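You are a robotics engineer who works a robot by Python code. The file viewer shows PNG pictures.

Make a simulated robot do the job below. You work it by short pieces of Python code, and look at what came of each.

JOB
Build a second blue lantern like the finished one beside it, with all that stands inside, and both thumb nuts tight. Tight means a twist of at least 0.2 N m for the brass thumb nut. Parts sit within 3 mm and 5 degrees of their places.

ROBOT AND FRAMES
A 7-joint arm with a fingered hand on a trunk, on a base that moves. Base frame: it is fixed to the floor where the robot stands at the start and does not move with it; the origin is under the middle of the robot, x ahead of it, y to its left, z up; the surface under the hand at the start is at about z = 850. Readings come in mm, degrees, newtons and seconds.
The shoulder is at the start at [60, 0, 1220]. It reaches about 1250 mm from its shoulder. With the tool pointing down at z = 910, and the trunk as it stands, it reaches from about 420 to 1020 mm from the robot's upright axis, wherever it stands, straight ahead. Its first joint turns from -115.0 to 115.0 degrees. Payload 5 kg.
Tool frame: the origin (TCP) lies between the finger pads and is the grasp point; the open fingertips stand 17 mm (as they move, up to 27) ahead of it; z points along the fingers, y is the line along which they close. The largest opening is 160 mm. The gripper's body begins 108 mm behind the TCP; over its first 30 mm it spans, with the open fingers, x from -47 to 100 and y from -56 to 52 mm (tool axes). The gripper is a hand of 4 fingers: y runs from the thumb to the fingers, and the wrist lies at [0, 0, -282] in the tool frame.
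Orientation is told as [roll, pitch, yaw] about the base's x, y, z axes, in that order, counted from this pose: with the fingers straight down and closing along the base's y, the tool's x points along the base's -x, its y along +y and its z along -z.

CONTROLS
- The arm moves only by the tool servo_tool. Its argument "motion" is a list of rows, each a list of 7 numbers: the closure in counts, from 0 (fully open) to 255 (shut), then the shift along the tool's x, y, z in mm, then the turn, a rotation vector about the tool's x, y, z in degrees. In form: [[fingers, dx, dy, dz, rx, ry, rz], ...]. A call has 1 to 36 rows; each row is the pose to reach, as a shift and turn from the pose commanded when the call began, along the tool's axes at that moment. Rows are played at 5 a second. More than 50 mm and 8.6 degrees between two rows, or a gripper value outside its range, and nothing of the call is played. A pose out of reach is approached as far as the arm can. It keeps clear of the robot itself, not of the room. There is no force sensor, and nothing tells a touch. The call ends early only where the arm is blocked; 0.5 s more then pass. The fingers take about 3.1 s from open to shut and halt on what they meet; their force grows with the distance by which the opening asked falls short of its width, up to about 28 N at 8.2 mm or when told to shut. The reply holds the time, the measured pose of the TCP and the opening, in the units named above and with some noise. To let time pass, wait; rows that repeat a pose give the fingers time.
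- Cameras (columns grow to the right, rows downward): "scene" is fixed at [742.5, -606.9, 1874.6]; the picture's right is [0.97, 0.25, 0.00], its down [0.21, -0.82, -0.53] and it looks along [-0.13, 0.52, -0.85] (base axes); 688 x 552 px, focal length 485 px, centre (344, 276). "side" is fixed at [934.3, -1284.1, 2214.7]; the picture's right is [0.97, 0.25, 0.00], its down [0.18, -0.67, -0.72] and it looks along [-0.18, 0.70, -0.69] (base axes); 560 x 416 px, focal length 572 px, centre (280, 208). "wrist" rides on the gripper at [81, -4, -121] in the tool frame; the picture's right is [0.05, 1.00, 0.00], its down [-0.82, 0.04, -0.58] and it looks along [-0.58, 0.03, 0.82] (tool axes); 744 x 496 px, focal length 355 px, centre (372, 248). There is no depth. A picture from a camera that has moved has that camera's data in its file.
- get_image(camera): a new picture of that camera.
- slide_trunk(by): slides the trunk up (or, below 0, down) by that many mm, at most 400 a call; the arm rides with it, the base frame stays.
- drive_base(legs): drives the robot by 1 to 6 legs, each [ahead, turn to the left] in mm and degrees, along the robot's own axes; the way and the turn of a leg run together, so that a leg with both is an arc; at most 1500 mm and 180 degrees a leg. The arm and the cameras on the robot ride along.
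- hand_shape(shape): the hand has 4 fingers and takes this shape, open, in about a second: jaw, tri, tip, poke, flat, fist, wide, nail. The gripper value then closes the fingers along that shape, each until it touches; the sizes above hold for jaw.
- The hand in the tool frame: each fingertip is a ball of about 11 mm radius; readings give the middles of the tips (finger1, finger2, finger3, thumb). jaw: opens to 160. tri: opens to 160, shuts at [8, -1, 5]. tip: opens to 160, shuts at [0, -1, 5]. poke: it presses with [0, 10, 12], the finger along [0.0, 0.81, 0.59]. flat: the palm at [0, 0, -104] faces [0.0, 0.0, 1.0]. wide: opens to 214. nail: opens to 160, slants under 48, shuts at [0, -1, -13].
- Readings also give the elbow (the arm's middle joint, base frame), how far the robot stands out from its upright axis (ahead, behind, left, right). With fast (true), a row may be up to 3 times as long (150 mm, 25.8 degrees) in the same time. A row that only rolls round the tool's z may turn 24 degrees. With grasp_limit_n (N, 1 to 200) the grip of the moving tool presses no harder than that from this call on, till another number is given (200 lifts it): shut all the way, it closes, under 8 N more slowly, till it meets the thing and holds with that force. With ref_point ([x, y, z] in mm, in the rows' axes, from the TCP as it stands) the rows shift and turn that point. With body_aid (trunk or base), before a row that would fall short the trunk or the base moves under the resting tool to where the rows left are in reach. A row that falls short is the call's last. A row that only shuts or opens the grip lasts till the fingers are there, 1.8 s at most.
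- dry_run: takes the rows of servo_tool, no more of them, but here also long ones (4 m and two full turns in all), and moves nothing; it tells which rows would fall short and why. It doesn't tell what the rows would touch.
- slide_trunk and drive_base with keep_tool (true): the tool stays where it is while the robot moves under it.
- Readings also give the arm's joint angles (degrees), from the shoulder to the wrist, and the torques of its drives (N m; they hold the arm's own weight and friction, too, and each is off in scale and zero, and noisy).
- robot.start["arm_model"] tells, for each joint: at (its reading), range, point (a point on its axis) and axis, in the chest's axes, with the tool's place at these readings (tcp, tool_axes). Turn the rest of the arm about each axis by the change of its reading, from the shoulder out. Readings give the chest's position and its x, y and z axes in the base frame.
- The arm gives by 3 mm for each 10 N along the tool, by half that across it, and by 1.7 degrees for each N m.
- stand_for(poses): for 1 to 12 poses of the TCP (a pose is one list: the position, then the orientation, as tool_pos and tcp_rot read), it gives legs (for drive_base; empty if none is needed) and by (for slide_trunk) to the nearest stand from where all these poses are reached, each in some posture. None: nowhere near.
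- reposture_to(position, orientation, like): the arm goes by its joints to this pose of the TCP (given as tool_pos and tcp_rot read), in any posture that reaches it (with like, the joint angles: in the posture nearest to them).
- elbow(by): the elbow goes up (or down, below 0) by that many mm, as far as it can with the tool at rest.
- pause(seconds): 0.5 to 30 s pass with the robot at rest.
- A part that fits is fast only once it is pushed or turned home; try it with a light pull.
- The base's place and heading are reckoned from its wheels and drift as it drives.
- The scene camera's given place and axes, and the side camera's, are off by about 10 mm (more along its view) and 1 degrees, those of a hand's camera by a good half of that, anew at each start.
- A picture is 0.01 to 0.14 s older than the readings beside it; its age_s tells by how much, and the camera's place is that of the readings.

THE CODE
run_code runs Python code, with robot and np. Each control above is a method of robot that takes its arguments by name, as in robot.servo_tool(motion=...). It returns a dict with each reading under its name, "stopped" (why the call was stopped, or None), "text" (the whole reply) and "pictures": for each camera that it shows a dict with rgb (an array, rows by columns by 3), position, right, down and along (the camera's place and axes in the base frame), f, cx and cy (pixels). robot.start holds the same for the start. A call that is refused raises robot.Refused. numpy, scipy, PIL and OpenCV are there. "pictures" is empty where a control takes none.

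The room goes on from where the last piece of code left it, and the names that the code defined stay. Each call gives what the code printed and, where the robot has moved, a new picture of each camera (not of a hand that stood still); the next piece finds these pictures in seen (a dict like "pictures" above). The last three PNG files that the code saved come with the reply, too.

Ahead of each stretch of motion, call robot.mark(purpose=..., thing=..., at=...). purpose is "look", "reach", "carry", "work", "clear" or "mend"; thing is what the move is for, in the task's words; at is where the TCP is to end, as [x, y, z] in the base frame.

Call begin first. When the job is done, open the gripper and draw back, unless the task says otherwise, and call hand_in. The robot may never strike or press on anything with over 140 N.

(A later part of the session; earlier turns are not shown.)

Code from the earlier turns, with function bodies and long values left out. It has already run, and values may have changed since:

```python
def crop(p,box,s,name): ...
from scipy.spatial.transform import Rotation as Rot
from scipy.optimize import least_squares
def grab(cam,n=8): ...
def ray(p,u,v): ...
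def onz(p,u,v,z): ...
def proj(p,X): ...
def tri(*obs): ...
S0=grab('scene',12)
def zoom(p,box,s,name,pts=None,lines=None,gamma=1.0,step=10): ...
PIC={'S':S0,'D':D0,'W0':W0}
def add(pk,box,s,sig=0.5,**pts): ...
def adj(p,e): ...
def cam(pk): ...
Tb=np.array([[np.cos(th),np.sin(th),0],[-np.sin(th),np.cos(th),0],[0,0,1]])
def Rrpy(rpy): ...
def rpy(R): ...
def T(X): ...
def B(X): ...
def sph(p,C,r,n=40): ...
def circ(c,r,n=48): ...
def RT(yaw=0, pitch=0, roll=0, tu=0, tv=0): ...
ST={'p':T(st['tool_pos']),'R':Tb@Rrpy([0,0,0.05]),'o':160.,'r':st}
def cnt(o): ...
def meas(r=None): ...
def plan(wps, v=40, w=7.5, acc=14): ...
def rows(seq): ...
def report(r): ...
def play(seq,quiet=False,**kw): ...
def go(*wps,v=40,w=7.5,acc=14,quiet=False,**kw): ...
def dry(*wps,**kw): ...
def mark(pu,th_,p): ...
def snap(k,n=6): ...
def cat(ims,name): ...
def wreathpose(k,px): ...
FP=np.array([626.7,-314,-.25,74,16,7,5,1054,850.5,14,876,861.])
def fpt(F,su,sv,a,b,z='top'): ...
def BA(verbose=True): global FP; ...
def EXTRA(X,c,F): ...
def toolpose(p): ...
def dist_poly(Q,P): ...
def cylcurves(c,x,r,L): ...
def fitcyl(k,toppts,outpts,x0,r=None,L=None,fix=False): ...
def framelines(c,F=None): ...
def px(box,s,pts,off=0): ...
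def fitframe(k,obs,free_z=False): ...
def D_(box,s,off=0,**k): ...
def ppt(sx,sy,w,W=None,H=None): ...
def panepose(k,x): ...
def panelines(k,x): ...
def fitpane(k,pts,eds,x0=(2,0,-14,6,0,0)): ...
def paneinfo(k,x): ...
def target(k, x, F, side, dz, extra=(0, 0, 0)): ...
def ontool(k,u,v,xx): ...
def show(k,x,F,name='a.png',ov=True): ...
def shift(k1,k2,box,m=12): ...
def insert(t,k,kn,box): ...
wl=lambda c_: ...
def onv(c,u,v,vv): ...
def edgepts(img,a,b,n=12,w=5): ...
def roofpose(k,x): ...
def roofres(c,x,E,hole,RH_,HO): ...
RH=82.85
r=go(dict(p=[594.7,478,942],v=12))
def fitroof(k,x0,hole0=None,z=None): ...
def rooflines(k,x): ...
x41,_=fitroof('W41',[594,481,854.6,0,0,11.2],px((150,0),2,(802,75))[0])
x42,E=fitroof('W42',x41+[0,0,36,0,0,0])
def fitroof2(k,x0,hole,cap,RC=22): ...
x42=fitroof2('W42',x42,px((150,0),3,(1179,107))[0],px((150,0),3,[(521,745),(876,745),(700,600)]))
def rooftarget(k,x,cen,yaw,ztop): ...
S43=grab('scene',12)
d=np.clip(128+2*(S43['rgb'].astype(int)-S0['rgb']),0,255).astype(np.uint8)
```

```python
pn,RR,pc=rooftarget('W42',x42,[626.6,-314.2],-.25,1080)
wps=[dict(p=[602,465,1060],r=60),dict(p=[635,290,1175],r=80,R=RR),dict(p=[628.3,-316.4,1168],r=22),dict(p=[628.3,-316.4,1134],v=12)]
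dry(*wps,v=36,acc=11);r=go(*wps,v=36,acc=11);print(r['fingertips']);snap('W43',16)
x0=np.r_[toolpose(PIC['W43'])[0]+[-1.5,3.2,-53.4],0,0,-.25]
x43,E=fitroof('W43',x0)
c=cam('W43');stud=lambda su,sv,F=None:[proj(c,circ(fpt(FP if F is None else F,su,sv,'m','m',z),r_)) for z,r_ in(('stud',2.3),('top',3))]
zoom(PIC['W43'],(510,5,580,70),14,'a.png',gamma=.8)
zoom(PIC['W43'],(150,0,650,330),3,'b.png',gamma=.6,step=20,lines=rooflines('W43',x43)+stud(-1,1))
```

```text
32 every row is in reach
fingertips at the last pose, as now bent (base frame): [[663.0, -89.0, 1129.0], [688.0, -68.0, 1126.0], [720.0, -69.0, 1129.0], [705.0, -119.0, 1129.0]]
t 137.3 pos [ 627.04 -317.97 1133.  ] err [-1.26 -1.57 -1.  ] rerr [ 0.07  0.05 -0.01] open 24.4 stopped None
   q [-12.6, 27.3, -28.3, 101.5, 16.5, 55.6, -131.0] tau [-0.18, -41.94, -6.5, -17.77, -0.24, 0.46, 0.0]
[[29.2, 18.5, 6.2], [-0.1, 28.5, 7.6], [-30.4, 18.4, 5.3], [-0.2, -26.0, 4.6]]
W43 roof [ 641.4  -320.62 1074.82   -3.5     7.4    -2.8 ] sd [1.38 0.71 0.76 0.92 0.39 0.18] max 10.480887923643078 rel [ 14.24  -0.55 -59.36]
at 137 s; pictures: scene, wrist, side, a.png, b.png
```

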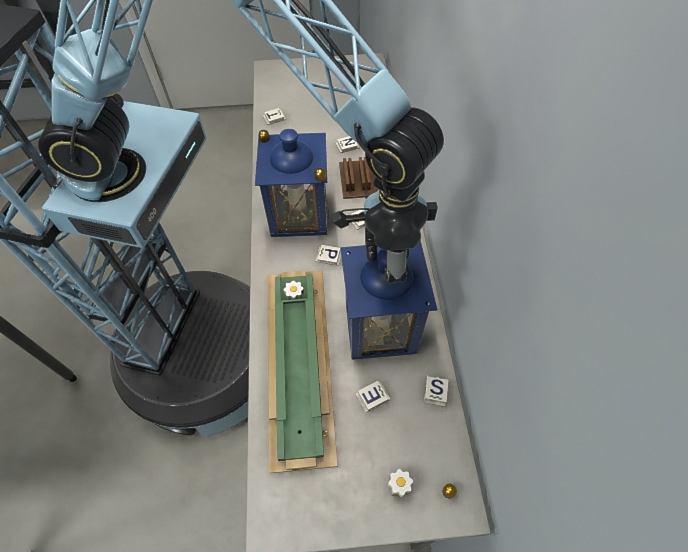

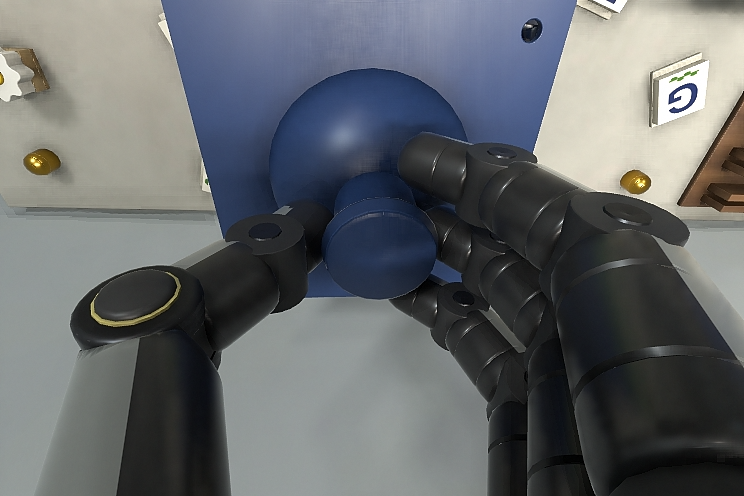

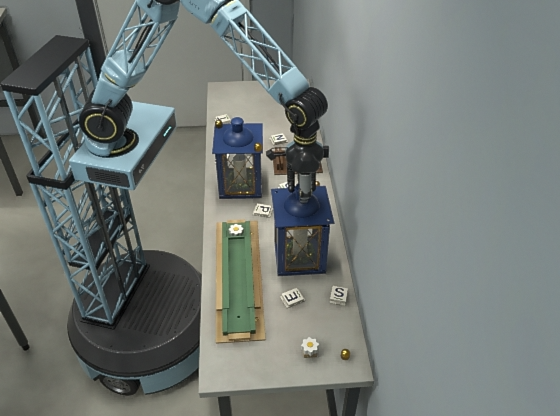

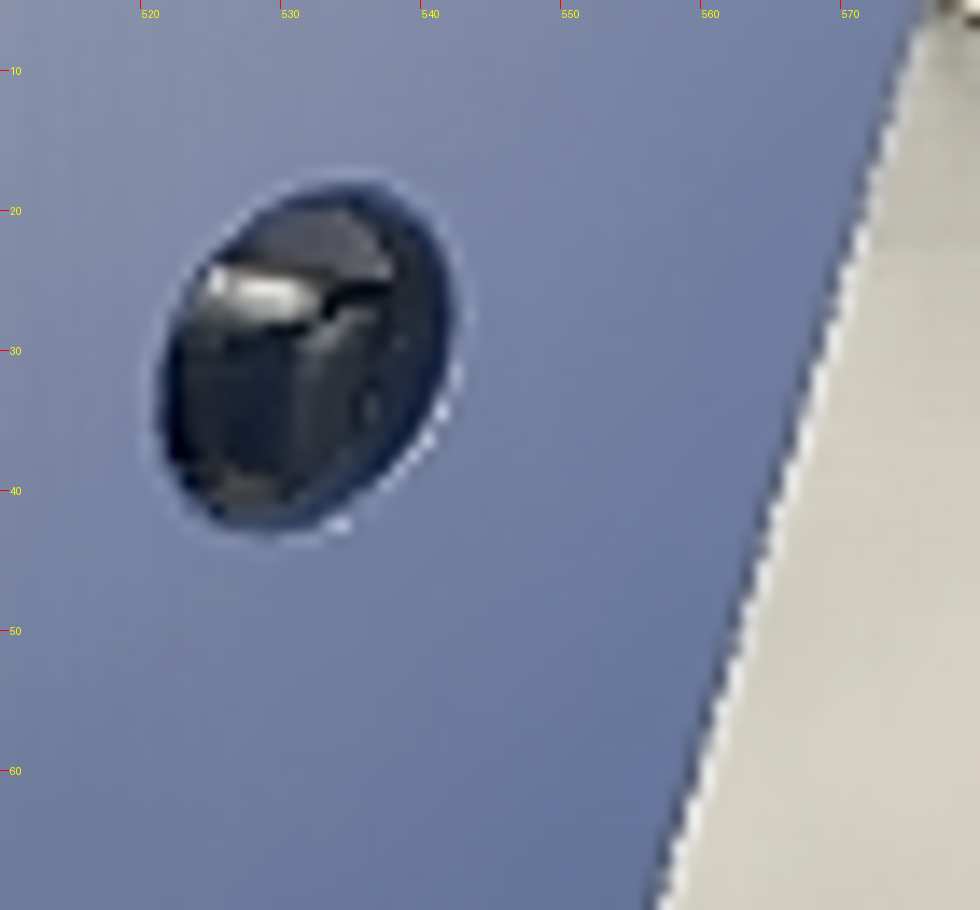

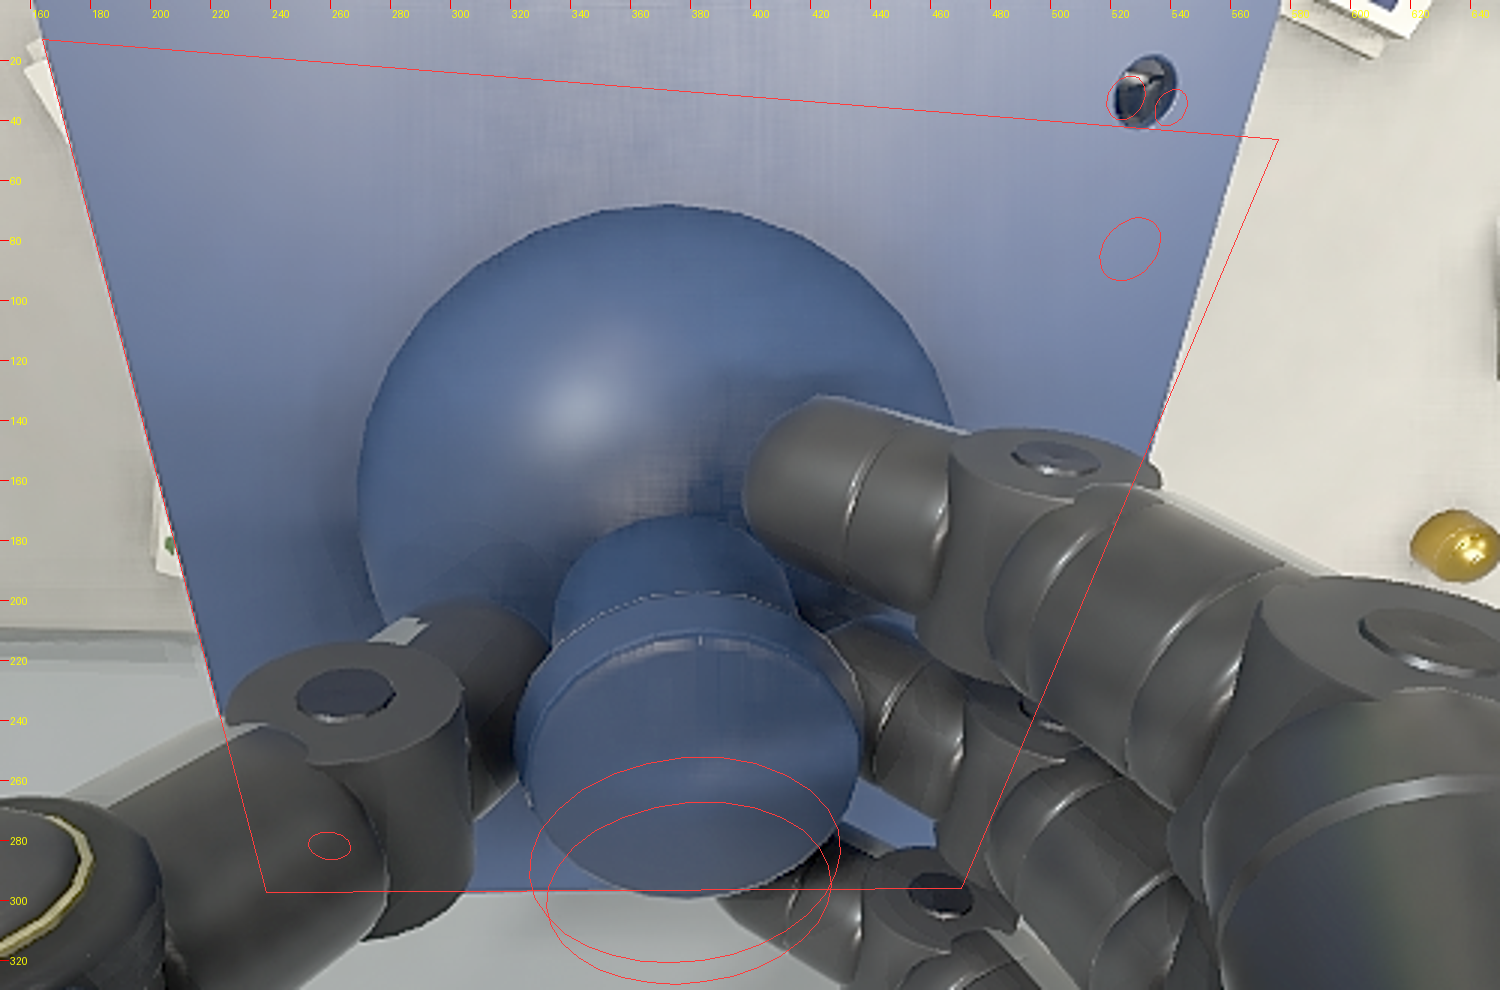

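```python
hole=px((510,5),14,(308,357))[0];cap=px((150,0),3,[(514,735),(864,735),(690,591)]);c=cam('W43')
E0=dict(L=px((150,0),3,[(37,10),(220,715)]),R=px((150,0),3,[(1277,10),(1149,450)]),F=px((150,0),3,[(480,892),(620,892)]))
s=least_squares(lambda y:np.r_[roofres(c,y,E0,hole,RH,66.85),dist_poly(cap,rooflines('W43',y)[3])/.5],x0);print(s.x)
x43=fitroof2('W43',s.x,hole,cap)
def holes(x):
    Rr=Rot.from_euler('xyz',x[3:6],degrees=True);return x[:3]+Rr.apply([[-66.85,66.85,0],[66.85,-66.85,0]])
print(holes(x43),fpt(FP,-1,1,'m','m','stud'),fpt(FP,1,-1,'m','m','stud'))
zoom(PIC['W43'],(510,5,580,70),14,'a.png',gamma=.55,lines=rooflines('W43',x43)+stud(-1,1))
PIC['S43']=grab('scene',16);PIC['D43']=grab('side',16);c=cam('S');l1=stud(1,-1)+stud(-1,1);c=cam('D');l2=stud(1,-1)+stud(-1,1)
cat([zoom(PIC['S43'],(335,235,445,365),7,None,gamma=.6,lines=rooflines('S43',x43)[:3]+l1),zoom(PIC['D43'],(265,175,345,280),8,None,gamma=.6,lines=rooflines('D43',x43)[:3]+l2)],'b.png')
```

```text
[ 625.47 -319.66 1079.34   -1.64   -0.33    0.65]
W43 roof [ 625.34 -319.54 1079.56   -1.81   -0.18    0.62] sd [0.11 0.25 0.07 0.39 0.11 0.06] max 8.011273035303049 rel [ -1.82   0.52 -54.61]
W43 roof2 [ 625.38 -319.65 1079.55   -1.63   -0.19    0.64] sd [0.09 0.09 0.07 0.13 0.07 0.06] [-0.56  0.41 -0.83 -1.69 -0.27] rel [ -1.78   0.42 -54.62]
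[[ 557.8  -253.57 1077.43]
 [ 692.96 -385.73 1081.67]] [ 559.92 -247.06 1072.36] [ 693.09 -381.28 1072.36]
at 137 s; pictures: a.png, b.png
```

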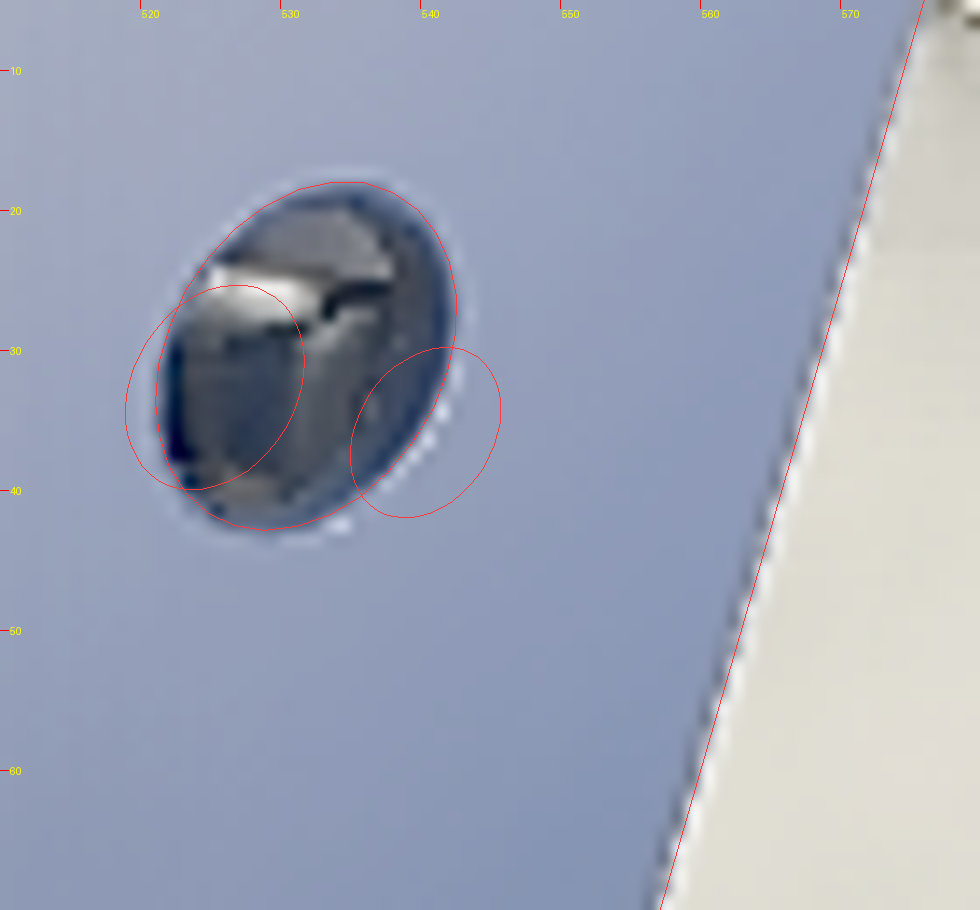

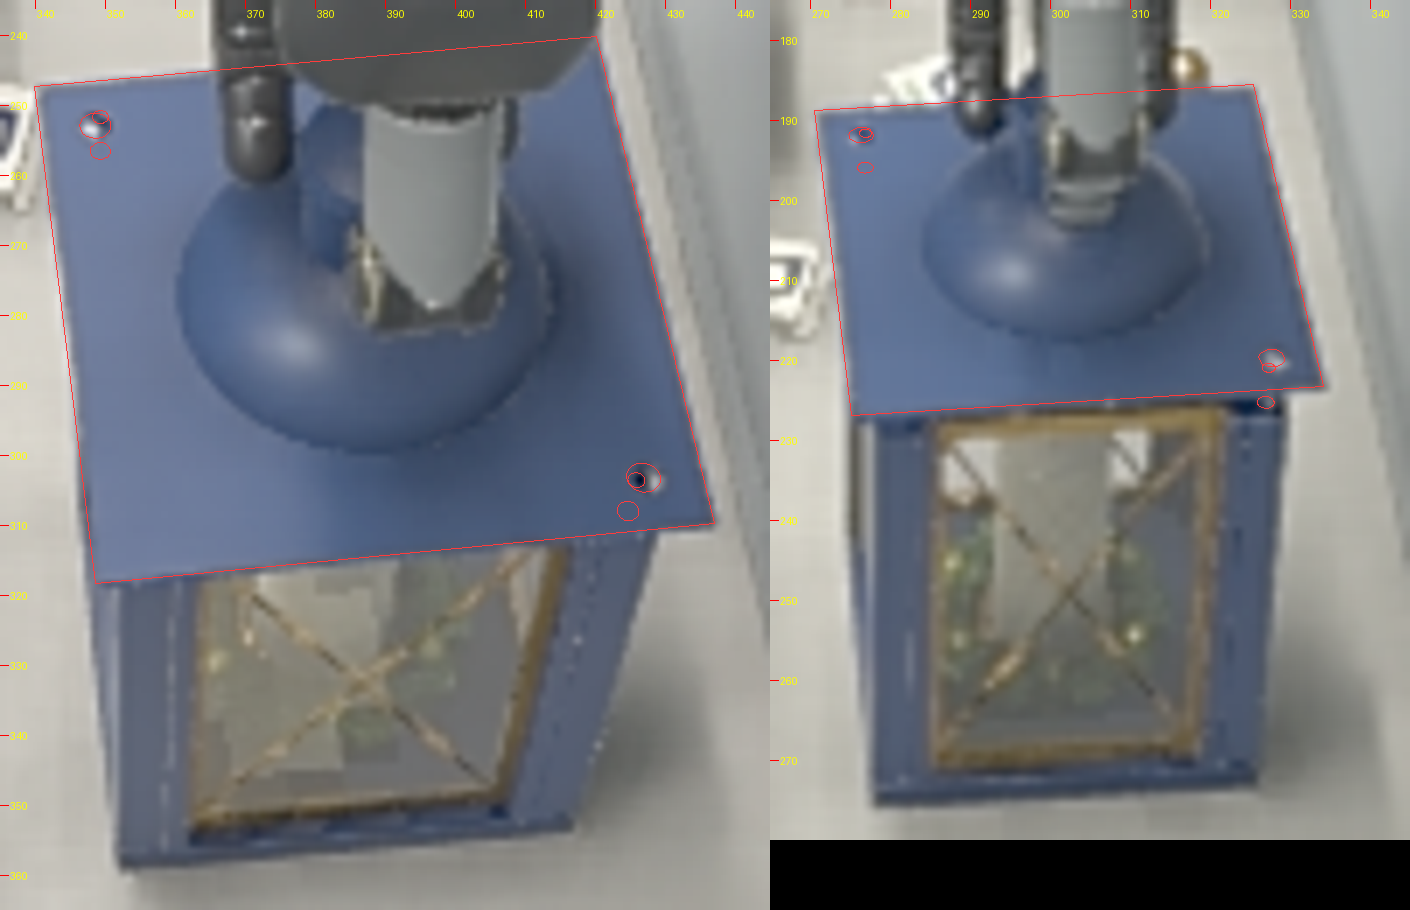

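```python
pn,RR,pc=rooftarget('W43',x43,[626.3,-314.2],-.25,1078);print(pc-ST['p'])
r=go(dict(p=pc,R=RR,v=4),w=1.2);print(r['fingertips']);snap('W44',16)
zoom(PIC['W44'],(510,5,580,70),14,'a.png',gamma=.55)
c=cam('W44');x44=np.r_[x43[:3]+(toolpose(PIC['W44'])[0]-toolpose(PIC['W43'])[0])+[-.2,1.5,0],0,0,-.25];x44,E=fitroof('W44',x44,hole)
print(holes(x44))
zoom(PIC['W44'],(150,0,650,330),3,'b.png',gamma=.6,step=20,lines=rooflines('W44',x44)+stud(-1,1))
```

```text
[ 1.08  3.86 -1.59]
t 138.8 pos [ 629.17 -313.94 1131.2 ] err [-0.21 -1.4  -1.21] rerr [-0.17 -0.07  0.08] open 24.4 stopped None
   q [-11.8, 27.8, -27.6, 100.9, 17.7, 56.9, -130.9] tau [-0.08, -42.79, -7.98, -17.72, -0.2, 0.53, 0.2]
[[29.2, 18.5, 6.2], [-0.1, 28.5, 7.6], [-30.4, 18.4, 5.3], [-0.2, -26.0, 4.6]]
W44 roof [ 628.17 -311.82 1077.92   -0.81   -0.35   -0.03] sd [0.13 0.39 0.08 0.62 0.15 0.07] max 7.368526417573644 rel [ -1.98   2.34 -54.5 ]
[[ 561.36 -244.94 1076.56]
 [ 694.98 -378.69 1079.27]]
at 139 s; pictures: scene, wrist, side, a.png, b.png
```

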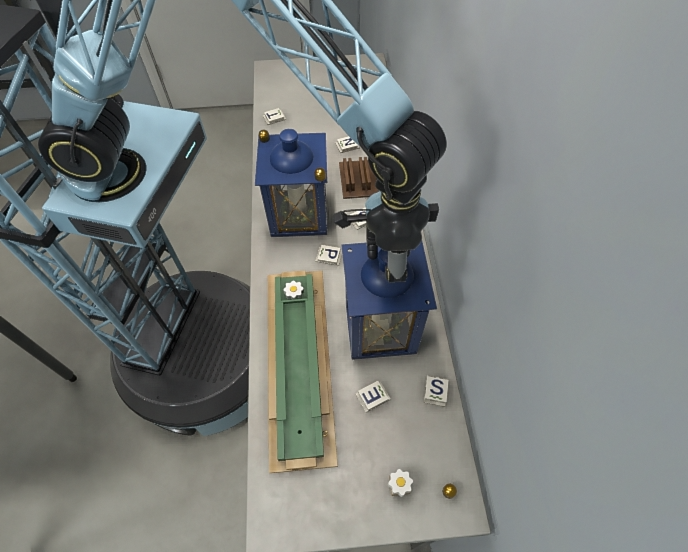

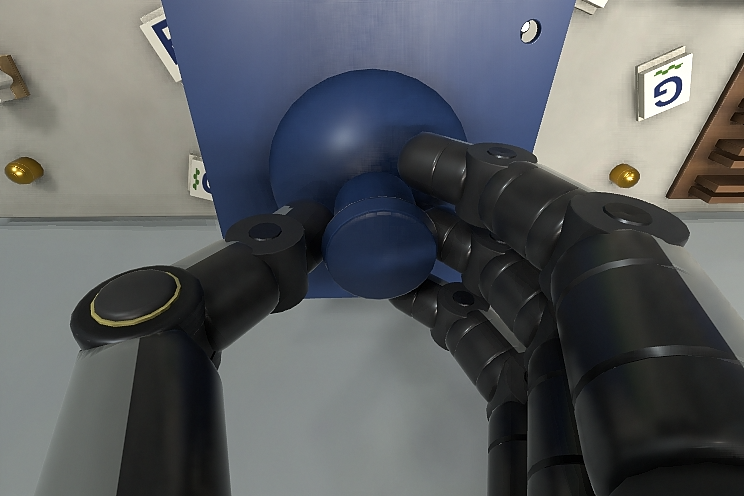

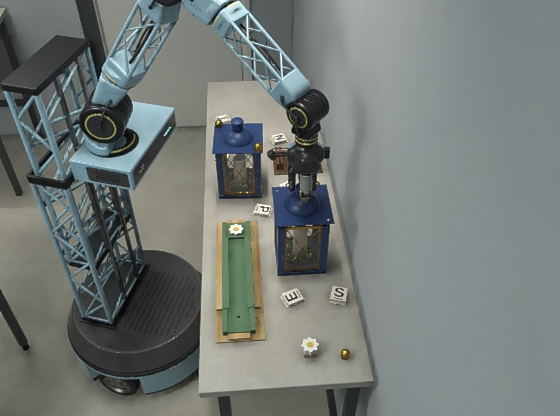

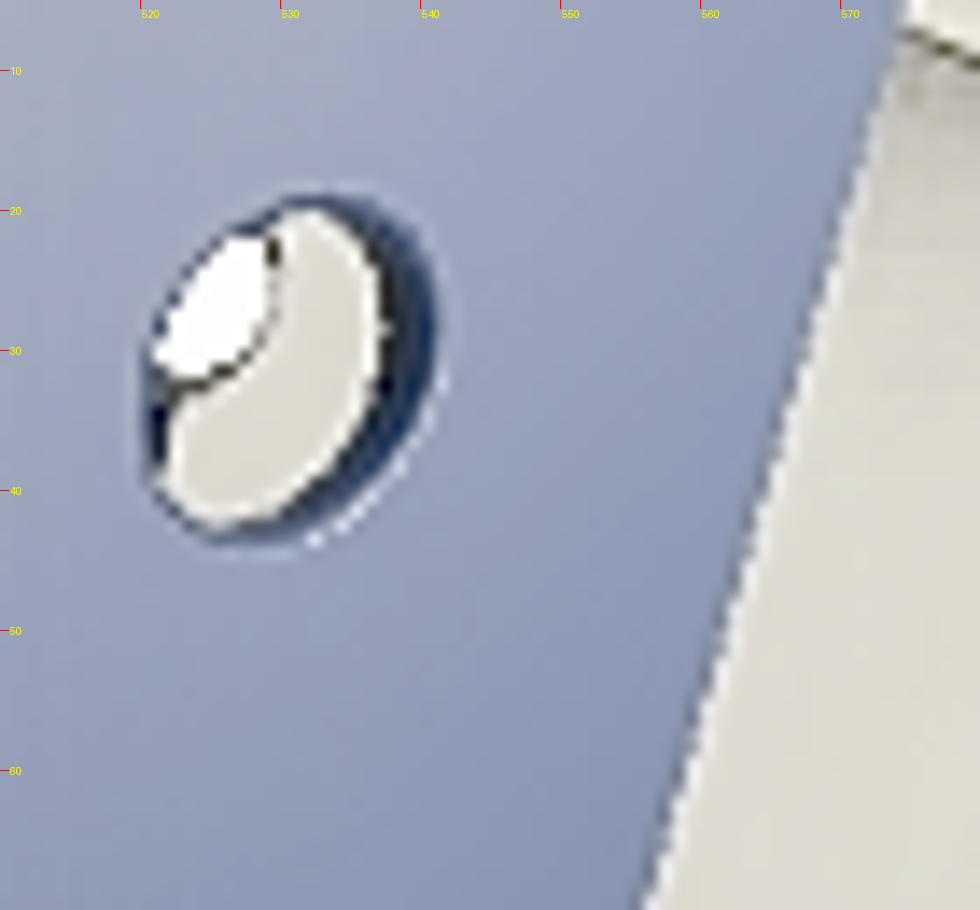

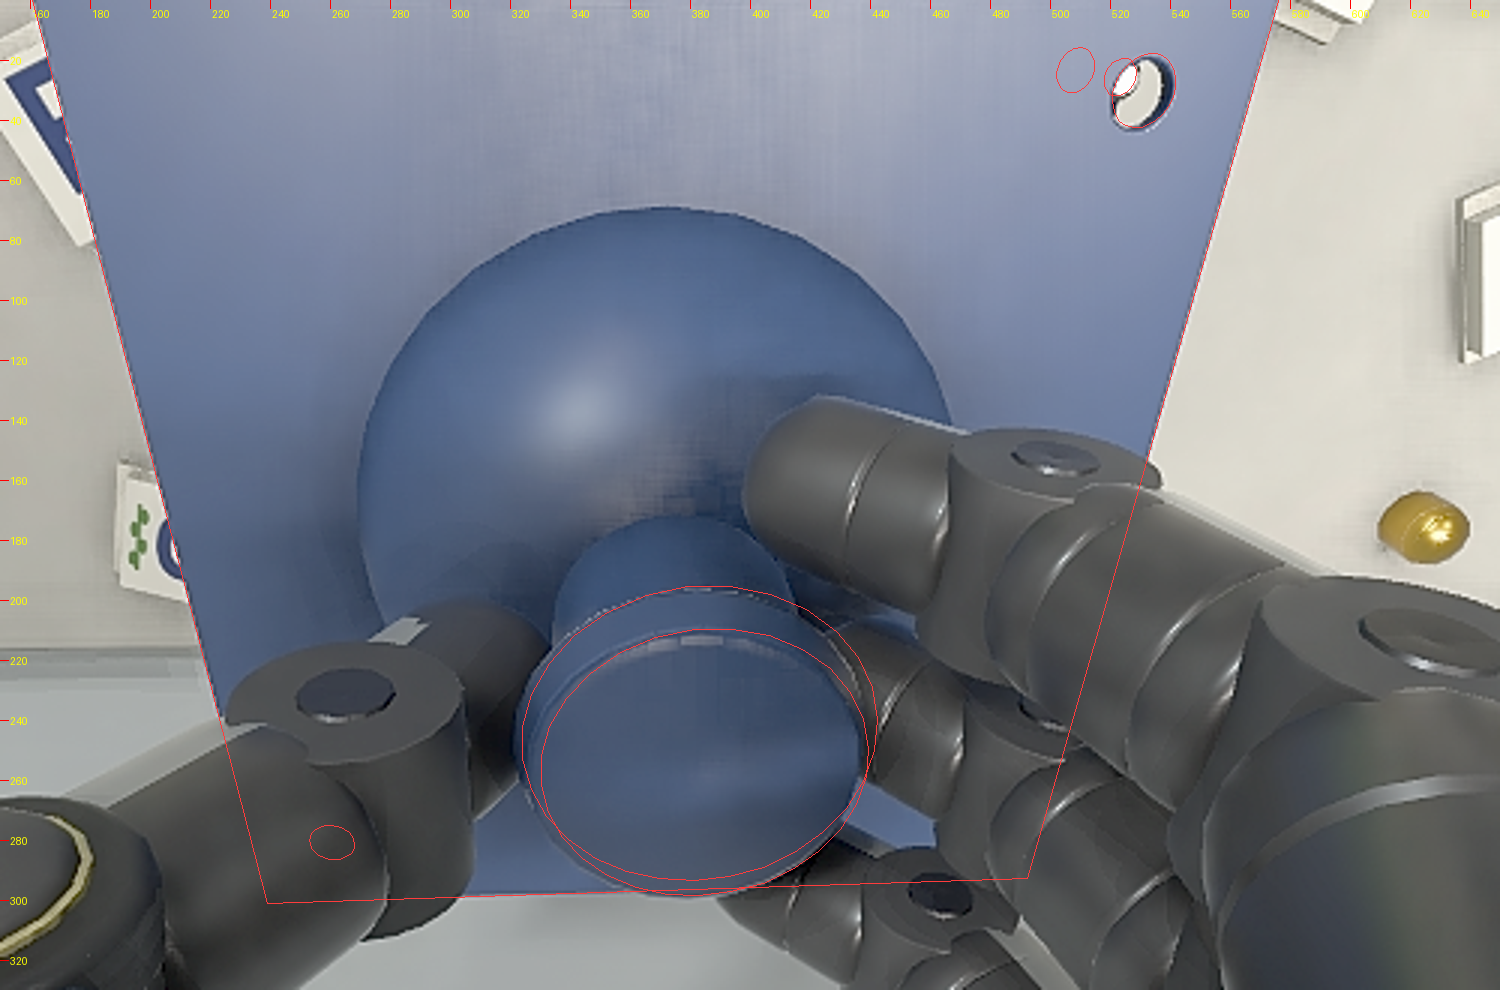

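```python
def fitroof3(k,x0,hole,cap):
    im=PIC[k]['rgb'];c=cam(k);x=np.array(x0,float)
    for w in(5,3):
        o,Rr=x[:3],Rot.from_euler('xyz',x[3:6],degrees=True).as_matrix();P=lambda q:proj(c,B(o+Rr@np.array(q,float)))
        def seg(a,b,r0,r1,ax):
            a,b=P(a),P(b);return [a+(b-a)*(r_-a[ax])/(b[ax]-a[ax]) for r_ in(r0,r1)]
        E=dict(L=edgepts(im,*seg([-RH,-RH,0],[RH,-RH,0],5,225,1),16,w),R=edgepts(im,*seg([-RH,RH,0],[RH,RH,0],15,145,1),14,w),F=edgepts(im,*seg([RH,-RH,0],[RH,RH,0],312,345,0),6,w))
        s=least_squares(lambda y:np.r_[roofres(c,y,E,hole,RH,66.85),dist_poly(cap,rooflines(k,y)[3])/.5],x,loss='soft_l1');x=s.x
    print(k,x,'max',np.abs(s.fun).max(),'holes',holes(x));return x
x44=fitroof3('W44',x44,px((510,5),14,(292,370))[0],px((150,0),3,[(514,735),(863,735),(690,589)]))
c=cam('W44');sB=T(onz(c,523.7,25.7,1072.4));print('stud seen',sB,'model',fpt(FP,-1,1,'m','m','stud'))
PIC['S44']=grab('scene',16);PIC['D44']=grab('side',16);c=cam('S');l1=stud(1,-1)+stud(-1,1)
cat([zoom(PIC['S44'],(412,290,442,320),20,None,gamma=.6,lines=rooflines('S44',x44)[:3]+l1),zoom(PIC['S44'],(336,237,366,267),20,None,gamma=.6,lines=rooflines('S44',x44)[:3]+l1)],'b.png')
```

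```text
W44 [ 628.52 -312.31 1077.76   -0.11   -0.34   -0.03] max 7.337248352234311 holes [[ 561.71 -245.43 1077.24]
 [ 695.33 -379.2  1078.28]]
stud seen [ 559.9  -246.96 1072.4 ] model [ 559.92 -247.06 1072.36]
at 139 s; pictures: b.png
```

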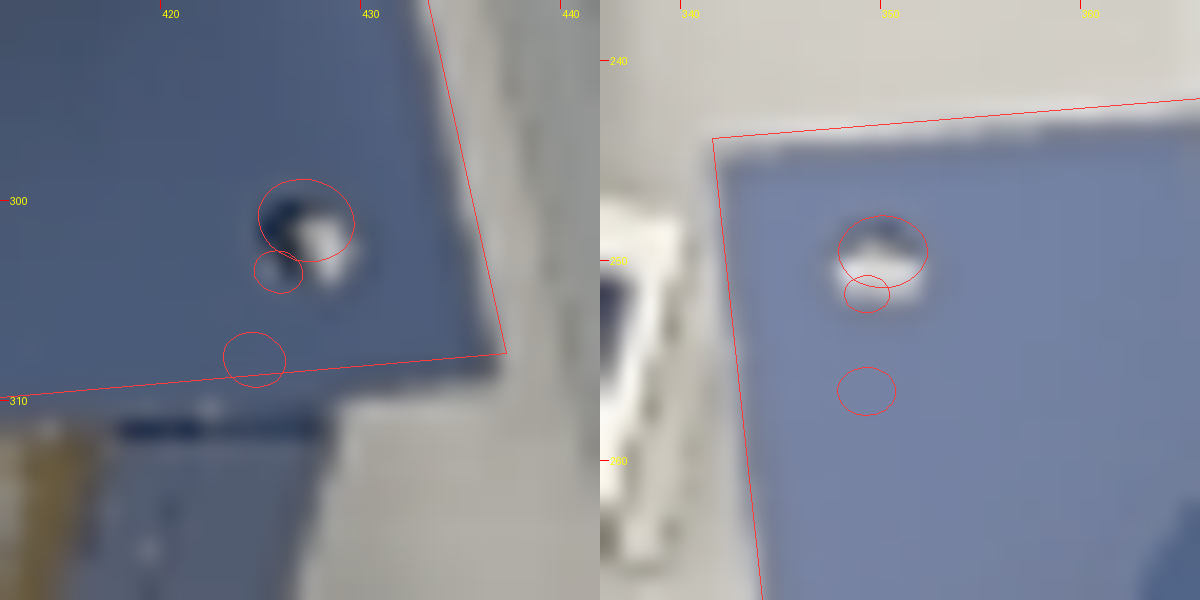

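```python
p0=ST['p']+[-1.9,-1.7,0];RR=Rot.from_rotvec(np.radians([0.1,.3,-.2])).as_matrix()@ST['R']
r=go(dict(p=p0,R=RR,v=3),dict(p=p0-[0,0,11],v=3.5));print(r['fingertips']);snap('W45',10)
zoom(PIC['W45'],(510,5,580,70),10,'a.png',gamma=.55)
PIC['S45']=grab('scene',12);PIC['D45']=grab('side',12)
cat([zoom(PIC['S45'],(335,235,445,365),7,None,gamma=.6),zoom(PIC['D45'],(265,175,345,280),8,None,gamma=.6)],'b.png')
```

```text
t 140.0 pos [ 628.46 -315.71 1120.5 ] err [ 0.97 -1.47 -0.91] rerr [-0.16  0.03 -0.02] open 24.4 stopped None
   q [-11.5, 28.4, -27.3, 101.4, 17.9, 56.0, -130.9] tau [1.29, -43.42, -6.67, -16.86, -0.19, 0.43, 0.12]
[[29.2, 18.5, 6.2], [-0.1, 28.5, 7.6], [-30.4, 18.4, 5.3], [-0.2, -26.0, 4.6]]
at 140 s; pictures: scene, wrist, side, a.png, b.png
```

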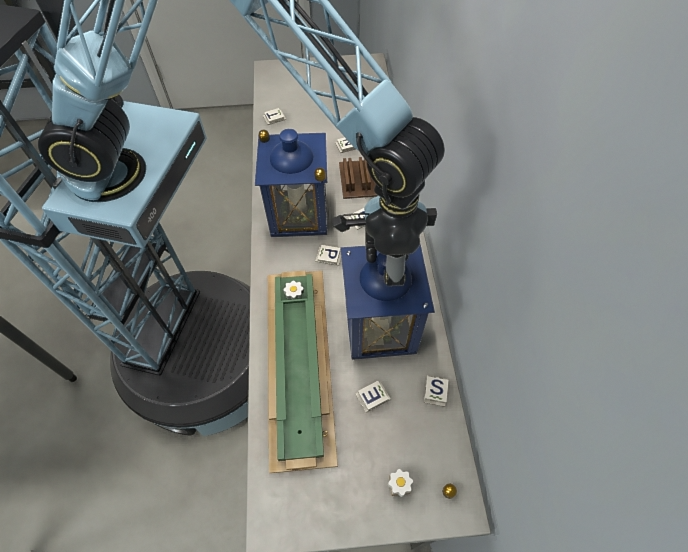

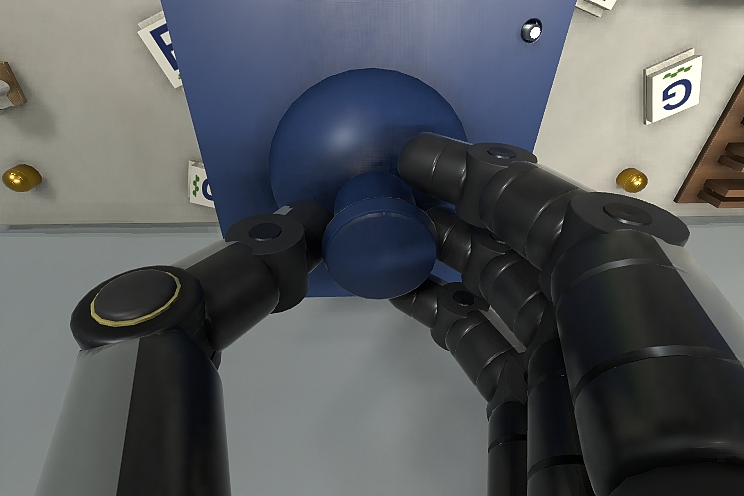

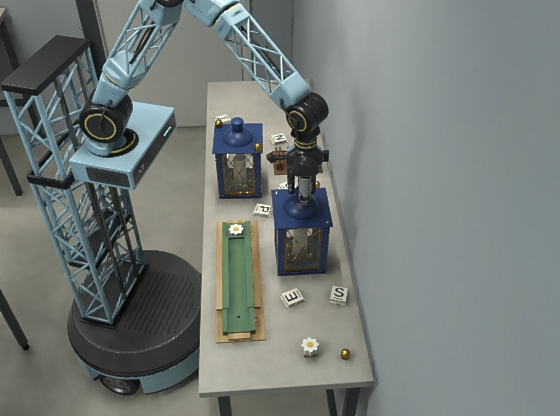

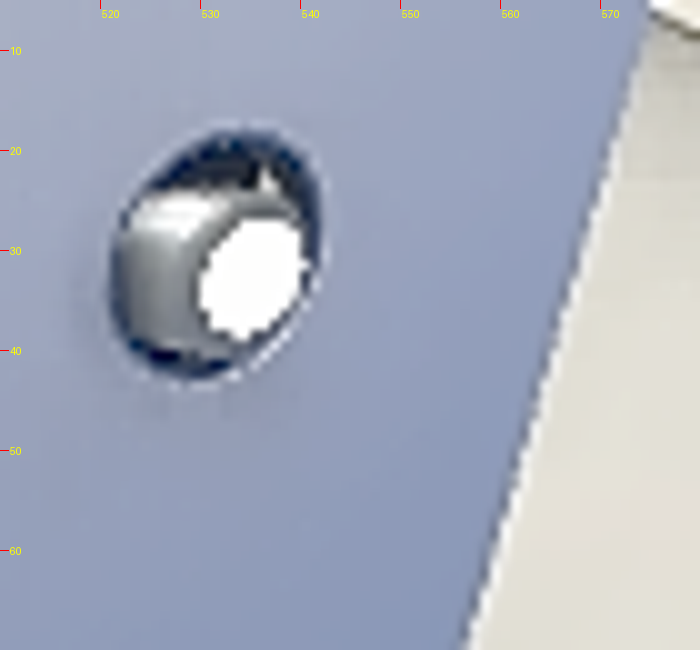

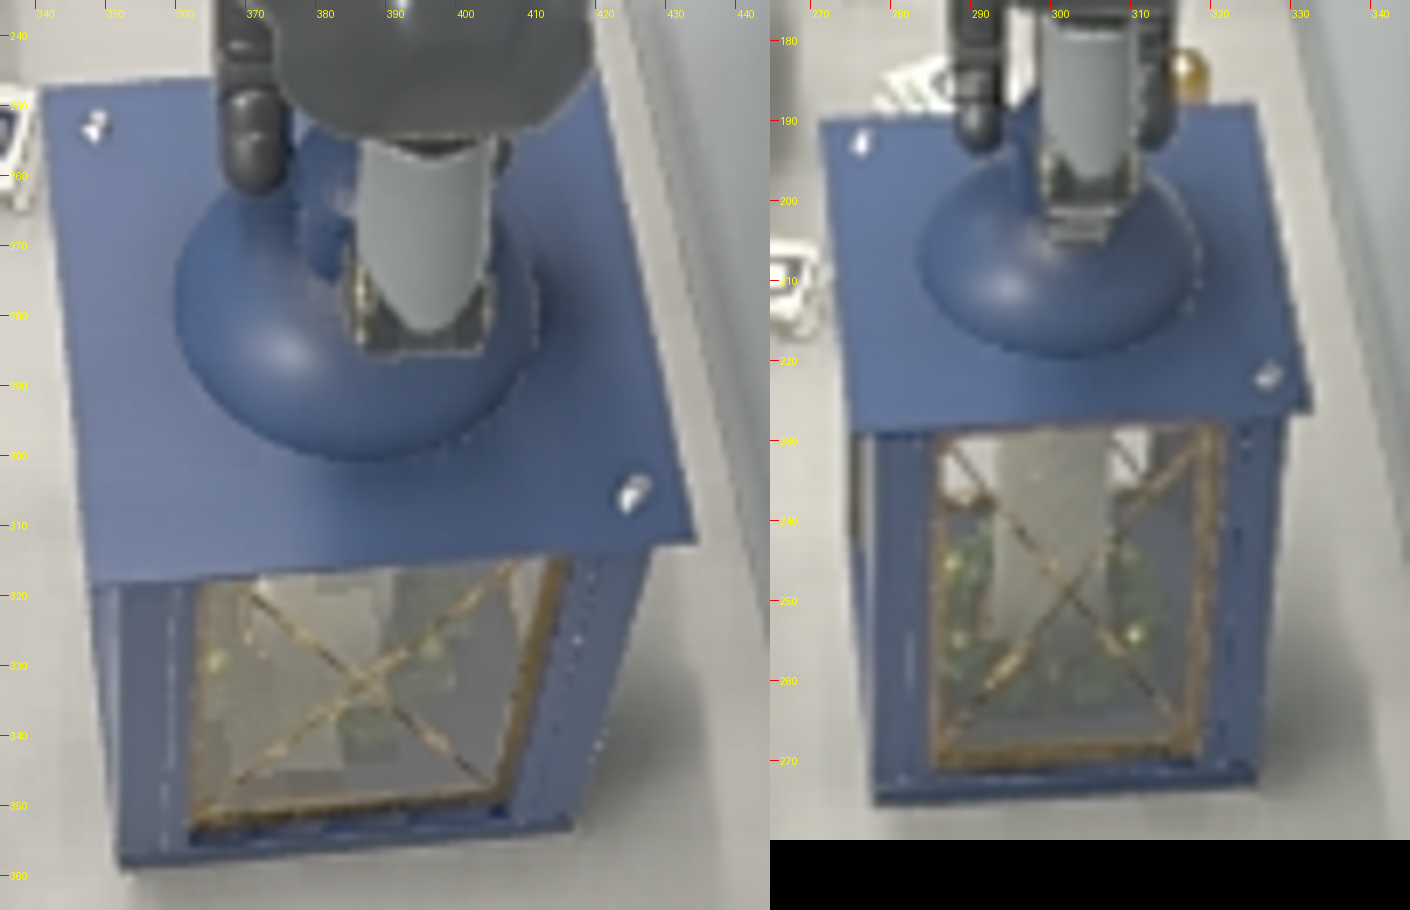

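```python
r=go(dict(p=ST['p']+[.3,.5,-8.8],v=4));print(r['fingertips'])
mark('clear','roof',[628,-314,1160])
r=play([(ST['p'],ST['R'],56)]);print(r['fingertips']);snap('W46',12)
zoom(PIC['W46'],(510,5,580,70),10,'a.png',gamma=.55)
zoom(PIC['W46'],(150,0,650,330),3,'b.png',gamma=.6,step=20)
cat([zoom(PIC['W44'],(595,150,655,200),10,None),zoom(PIC['W44'],(0,145,60,195),10,None)],'c.png')
```

```text
t 140.8 pos [ 626.85 -315.15 1114.8 ] err [-0.94 -1.41  2.19] rerr [-0.16  0.03 -0.02] open 24.4 stopped None
   q [-11.3, 28.8, -27.0, 101.8, 18.2, 55.2, -131.1] tau [0.73, -40.0, -6.53, -16.76, -0.17, 0.36, 0.05]
[[29.2, 18.5, 6.2], [-0.1, 28.5, 7.6], [-30.4, 18.4, 5.3], [-0.2, -26.0, 4.6]]
t 142.4 pos [ 627.38 -315.44 1114.7 ] err [-0.4  -1.7   2.09] rerr [-0.16  0.03 -0.02] open 55.6 stopped None
   q [-11.2, 28.9, -27.0, 101.8, 18.2, 55.1, -131.1] tau [1.39, -41.29, -7.3, -16.62, -0.29, 0.52, 0.26]
[[29.7, 38.2, 6.0], [-0.8, 38.9, 6.5], [-31.1, 37.8, 6.7], [0.4, -40.4, 4.9]]
at 142 s; pictures: scene, wrist, side, a.png, b.png, c.png
```

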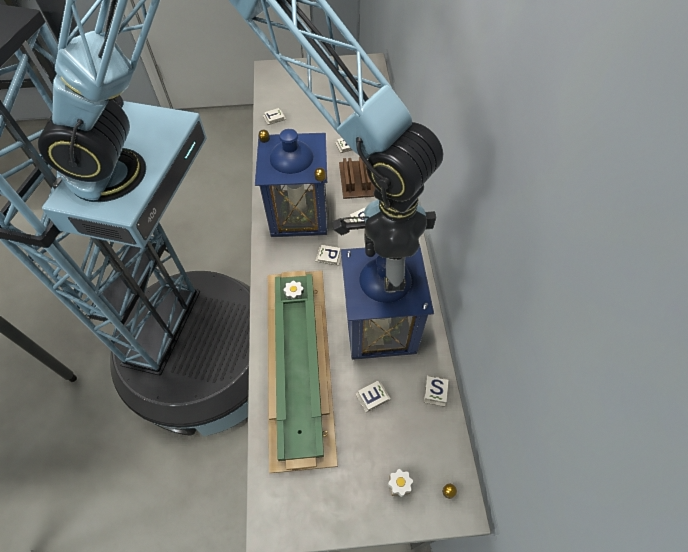

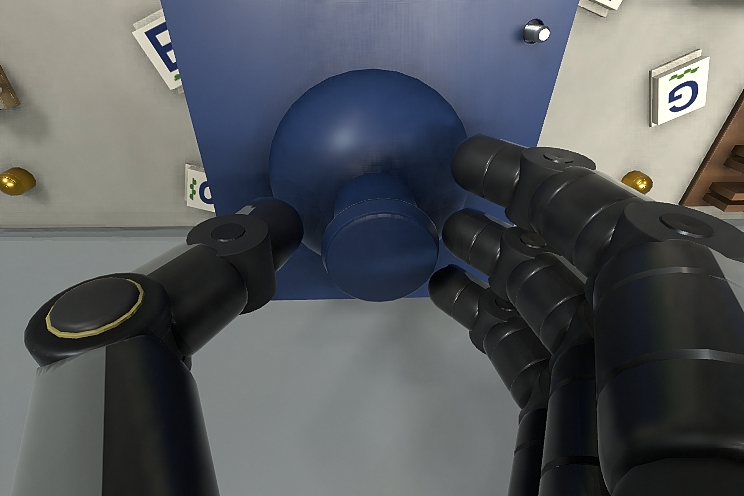

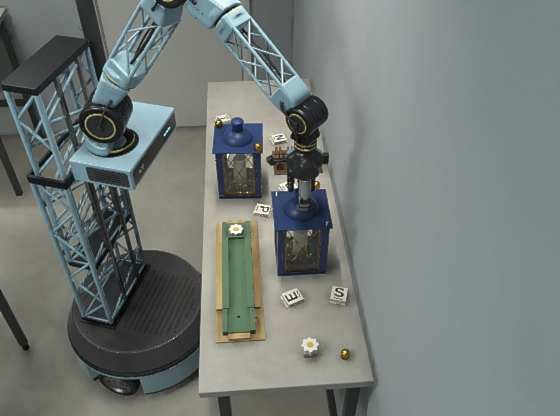

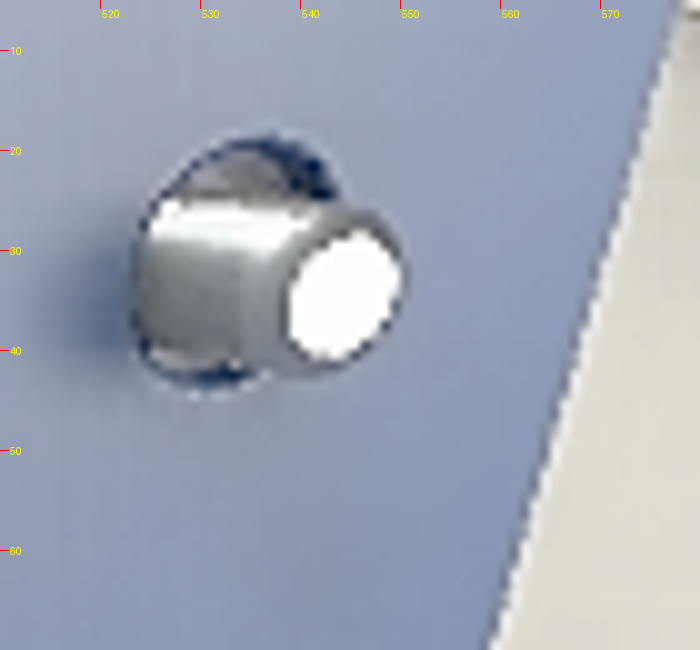

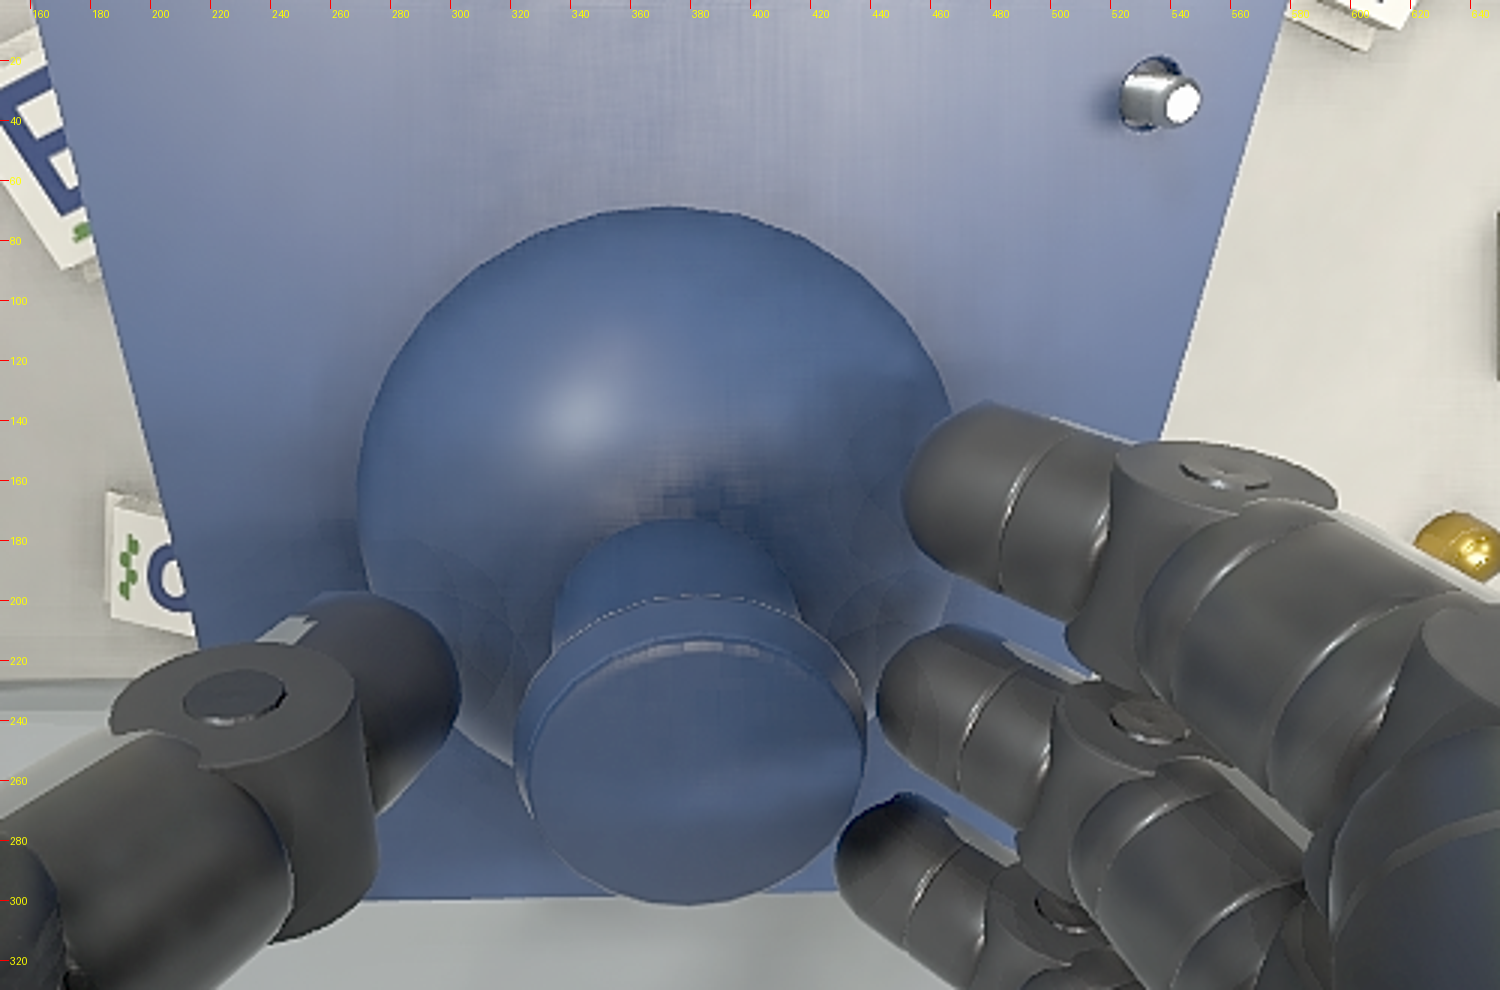

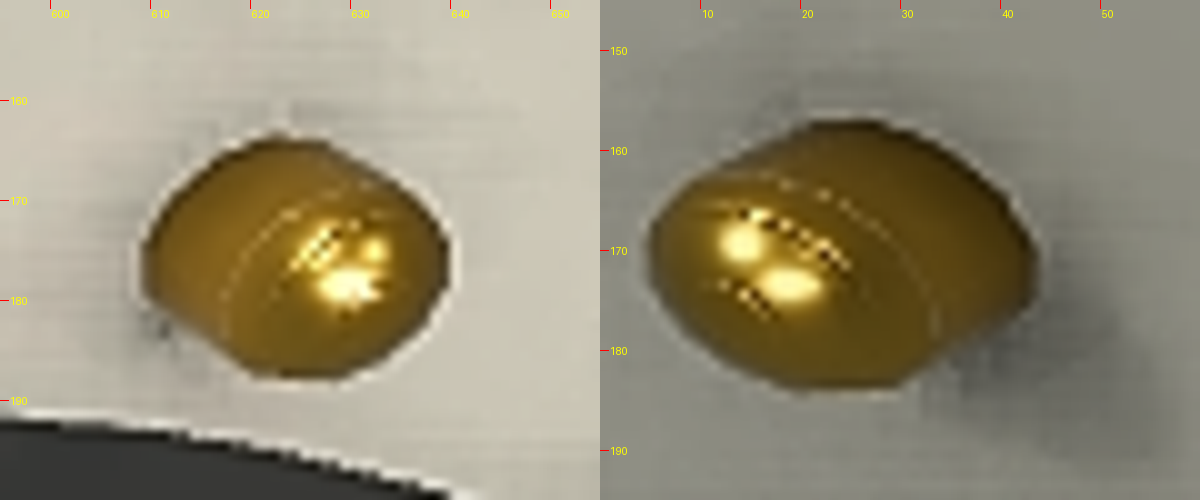

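```python
x46=fitroof3('W46',np.r_[626.5,-314.2,1059.5,0,0,-.25],px((510,5),10,(233,310))[0],px((150,0),3,[(514,742),(867,742),(690,595)]))
c=cam('W46');print('stud',T(onz(c,544.3,34.5,1072.4)),toolpose(PIC['W46'])[0],PIC['W46']['pose'][0])
from scipy.spatial import ConvexHull
def nuthull(c,o,Rr,sh):
    r_,h1,h2=sh;t_=np.linspace(0,2*np.pi,48);pts=[]
    for rr,z in[(r_,0),(r_,h1)]+[(r_*np.cos(a),h1+h2*np.sin(a)) for a in np.radians([20,40,60,80])]:pts.append(np.c_[rr*np.cos(t_),rr*np.sin(t_),0*t_+z])
    al=proj(c,(np.vstack(pts)@Rr.T+o)@Tb);h=ConvexHull(al).vertices;return al[np.r_[h,h[0]]]
def nutring(c,o,Rr,sh,z):
    t_=np.linspace(0,2*np.pi,60);return proj(c,(np.c_[sh[0]*np.cos(t_),sh[0]*np.sin(t_),0*t_+z]@Rr.T+o)@Tb)
I3=np.eye(3)
Qm=px((220,350),6,[(245,386),(175,403),(148,432),(137,500),(121,575),(140,635),(200,666),(270,655),(325,602),(349,510),(354,440),(320,400)]);Qr=px((220,350),6,[(160,530),(230,514),(290,518)])
s=least_squares(lambda y:np.r_[dist_poly(Qm,nuthull(cam('W13'),np.r_[y[:2],1059],I3,y[2:])),dist_poly(Qr,nutring(cam('W13'),np.r_[y[:2],1059],I3,y[2:],y[3]))],[513,-25,13,17,9.]);print(s.x,s.fun)
NS=s.x[2:]
Q1=px((595,150),10,[(141,262),(190,178),(280,133),(370,175),(450,255),(410,340),(310,381),(230,360),(165,312)]);Q2=px((0,145),10,[(646,245),(710,170),(850,119),(970,170),(1040,262),(960,345),(850,392),(730,355)],600)
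for Q,x0 in((Q1,[721,14]),(Q2,[711,-681])):
    s=least_squares(lambda y:dist_poly(Q,nuthull(cam('W44'),np.r_[y[:2],850.8],I3,NS)),x0);print(s.x,s.fun)
Q=px((290,0),5,[(863,833),(820,850),(804,885),(815,930),(863,959),(905,940),(923,898),(900,848)])
s=least_squares(lambda y:dist_poly(Q,nuthull(cam('W1'),np.r_[y[:2],850.8],I3,NS)),[721,14]);print(s.x,s.fun)
```

```text
W46 [ 625.91 -313.06 1059.4     0.11    0.33   -0.56] max 7.79092506489557 holes [[ 559.72 -245.56 1059.92]
 [ 692.11 -380.56 1058.88]]
stud [ 559.24 -246.69 1072.4 ] [ 627.41 -315.17 1112.65] [ 627.38 -315.44 1114.7 ]
[514.58 -23.3   12.44  15.42   9.53] [-0.   -0.12  0.04  0.36 -0.26 -0.28  0.07  0.01  0.62 -0.46 -0.08  0.11 -0.31 -0.12  0.37]
[722.9   13.19] [-0.22 -0.09 -0.39  0.3  -0.41 -0.23  0.07 -0.22  0.04]
[ 714.3  -680.99] [-0.38 -0.17  0.17  0.46 -0.46  0.   -0.16  0.57]
[721.66  14.22] [ 0.03 -0.06  0.1  -0.75 -0.18  0.19 -0.36 -0.51]
at 142 s; pictures: none, as the robot has not moved
```

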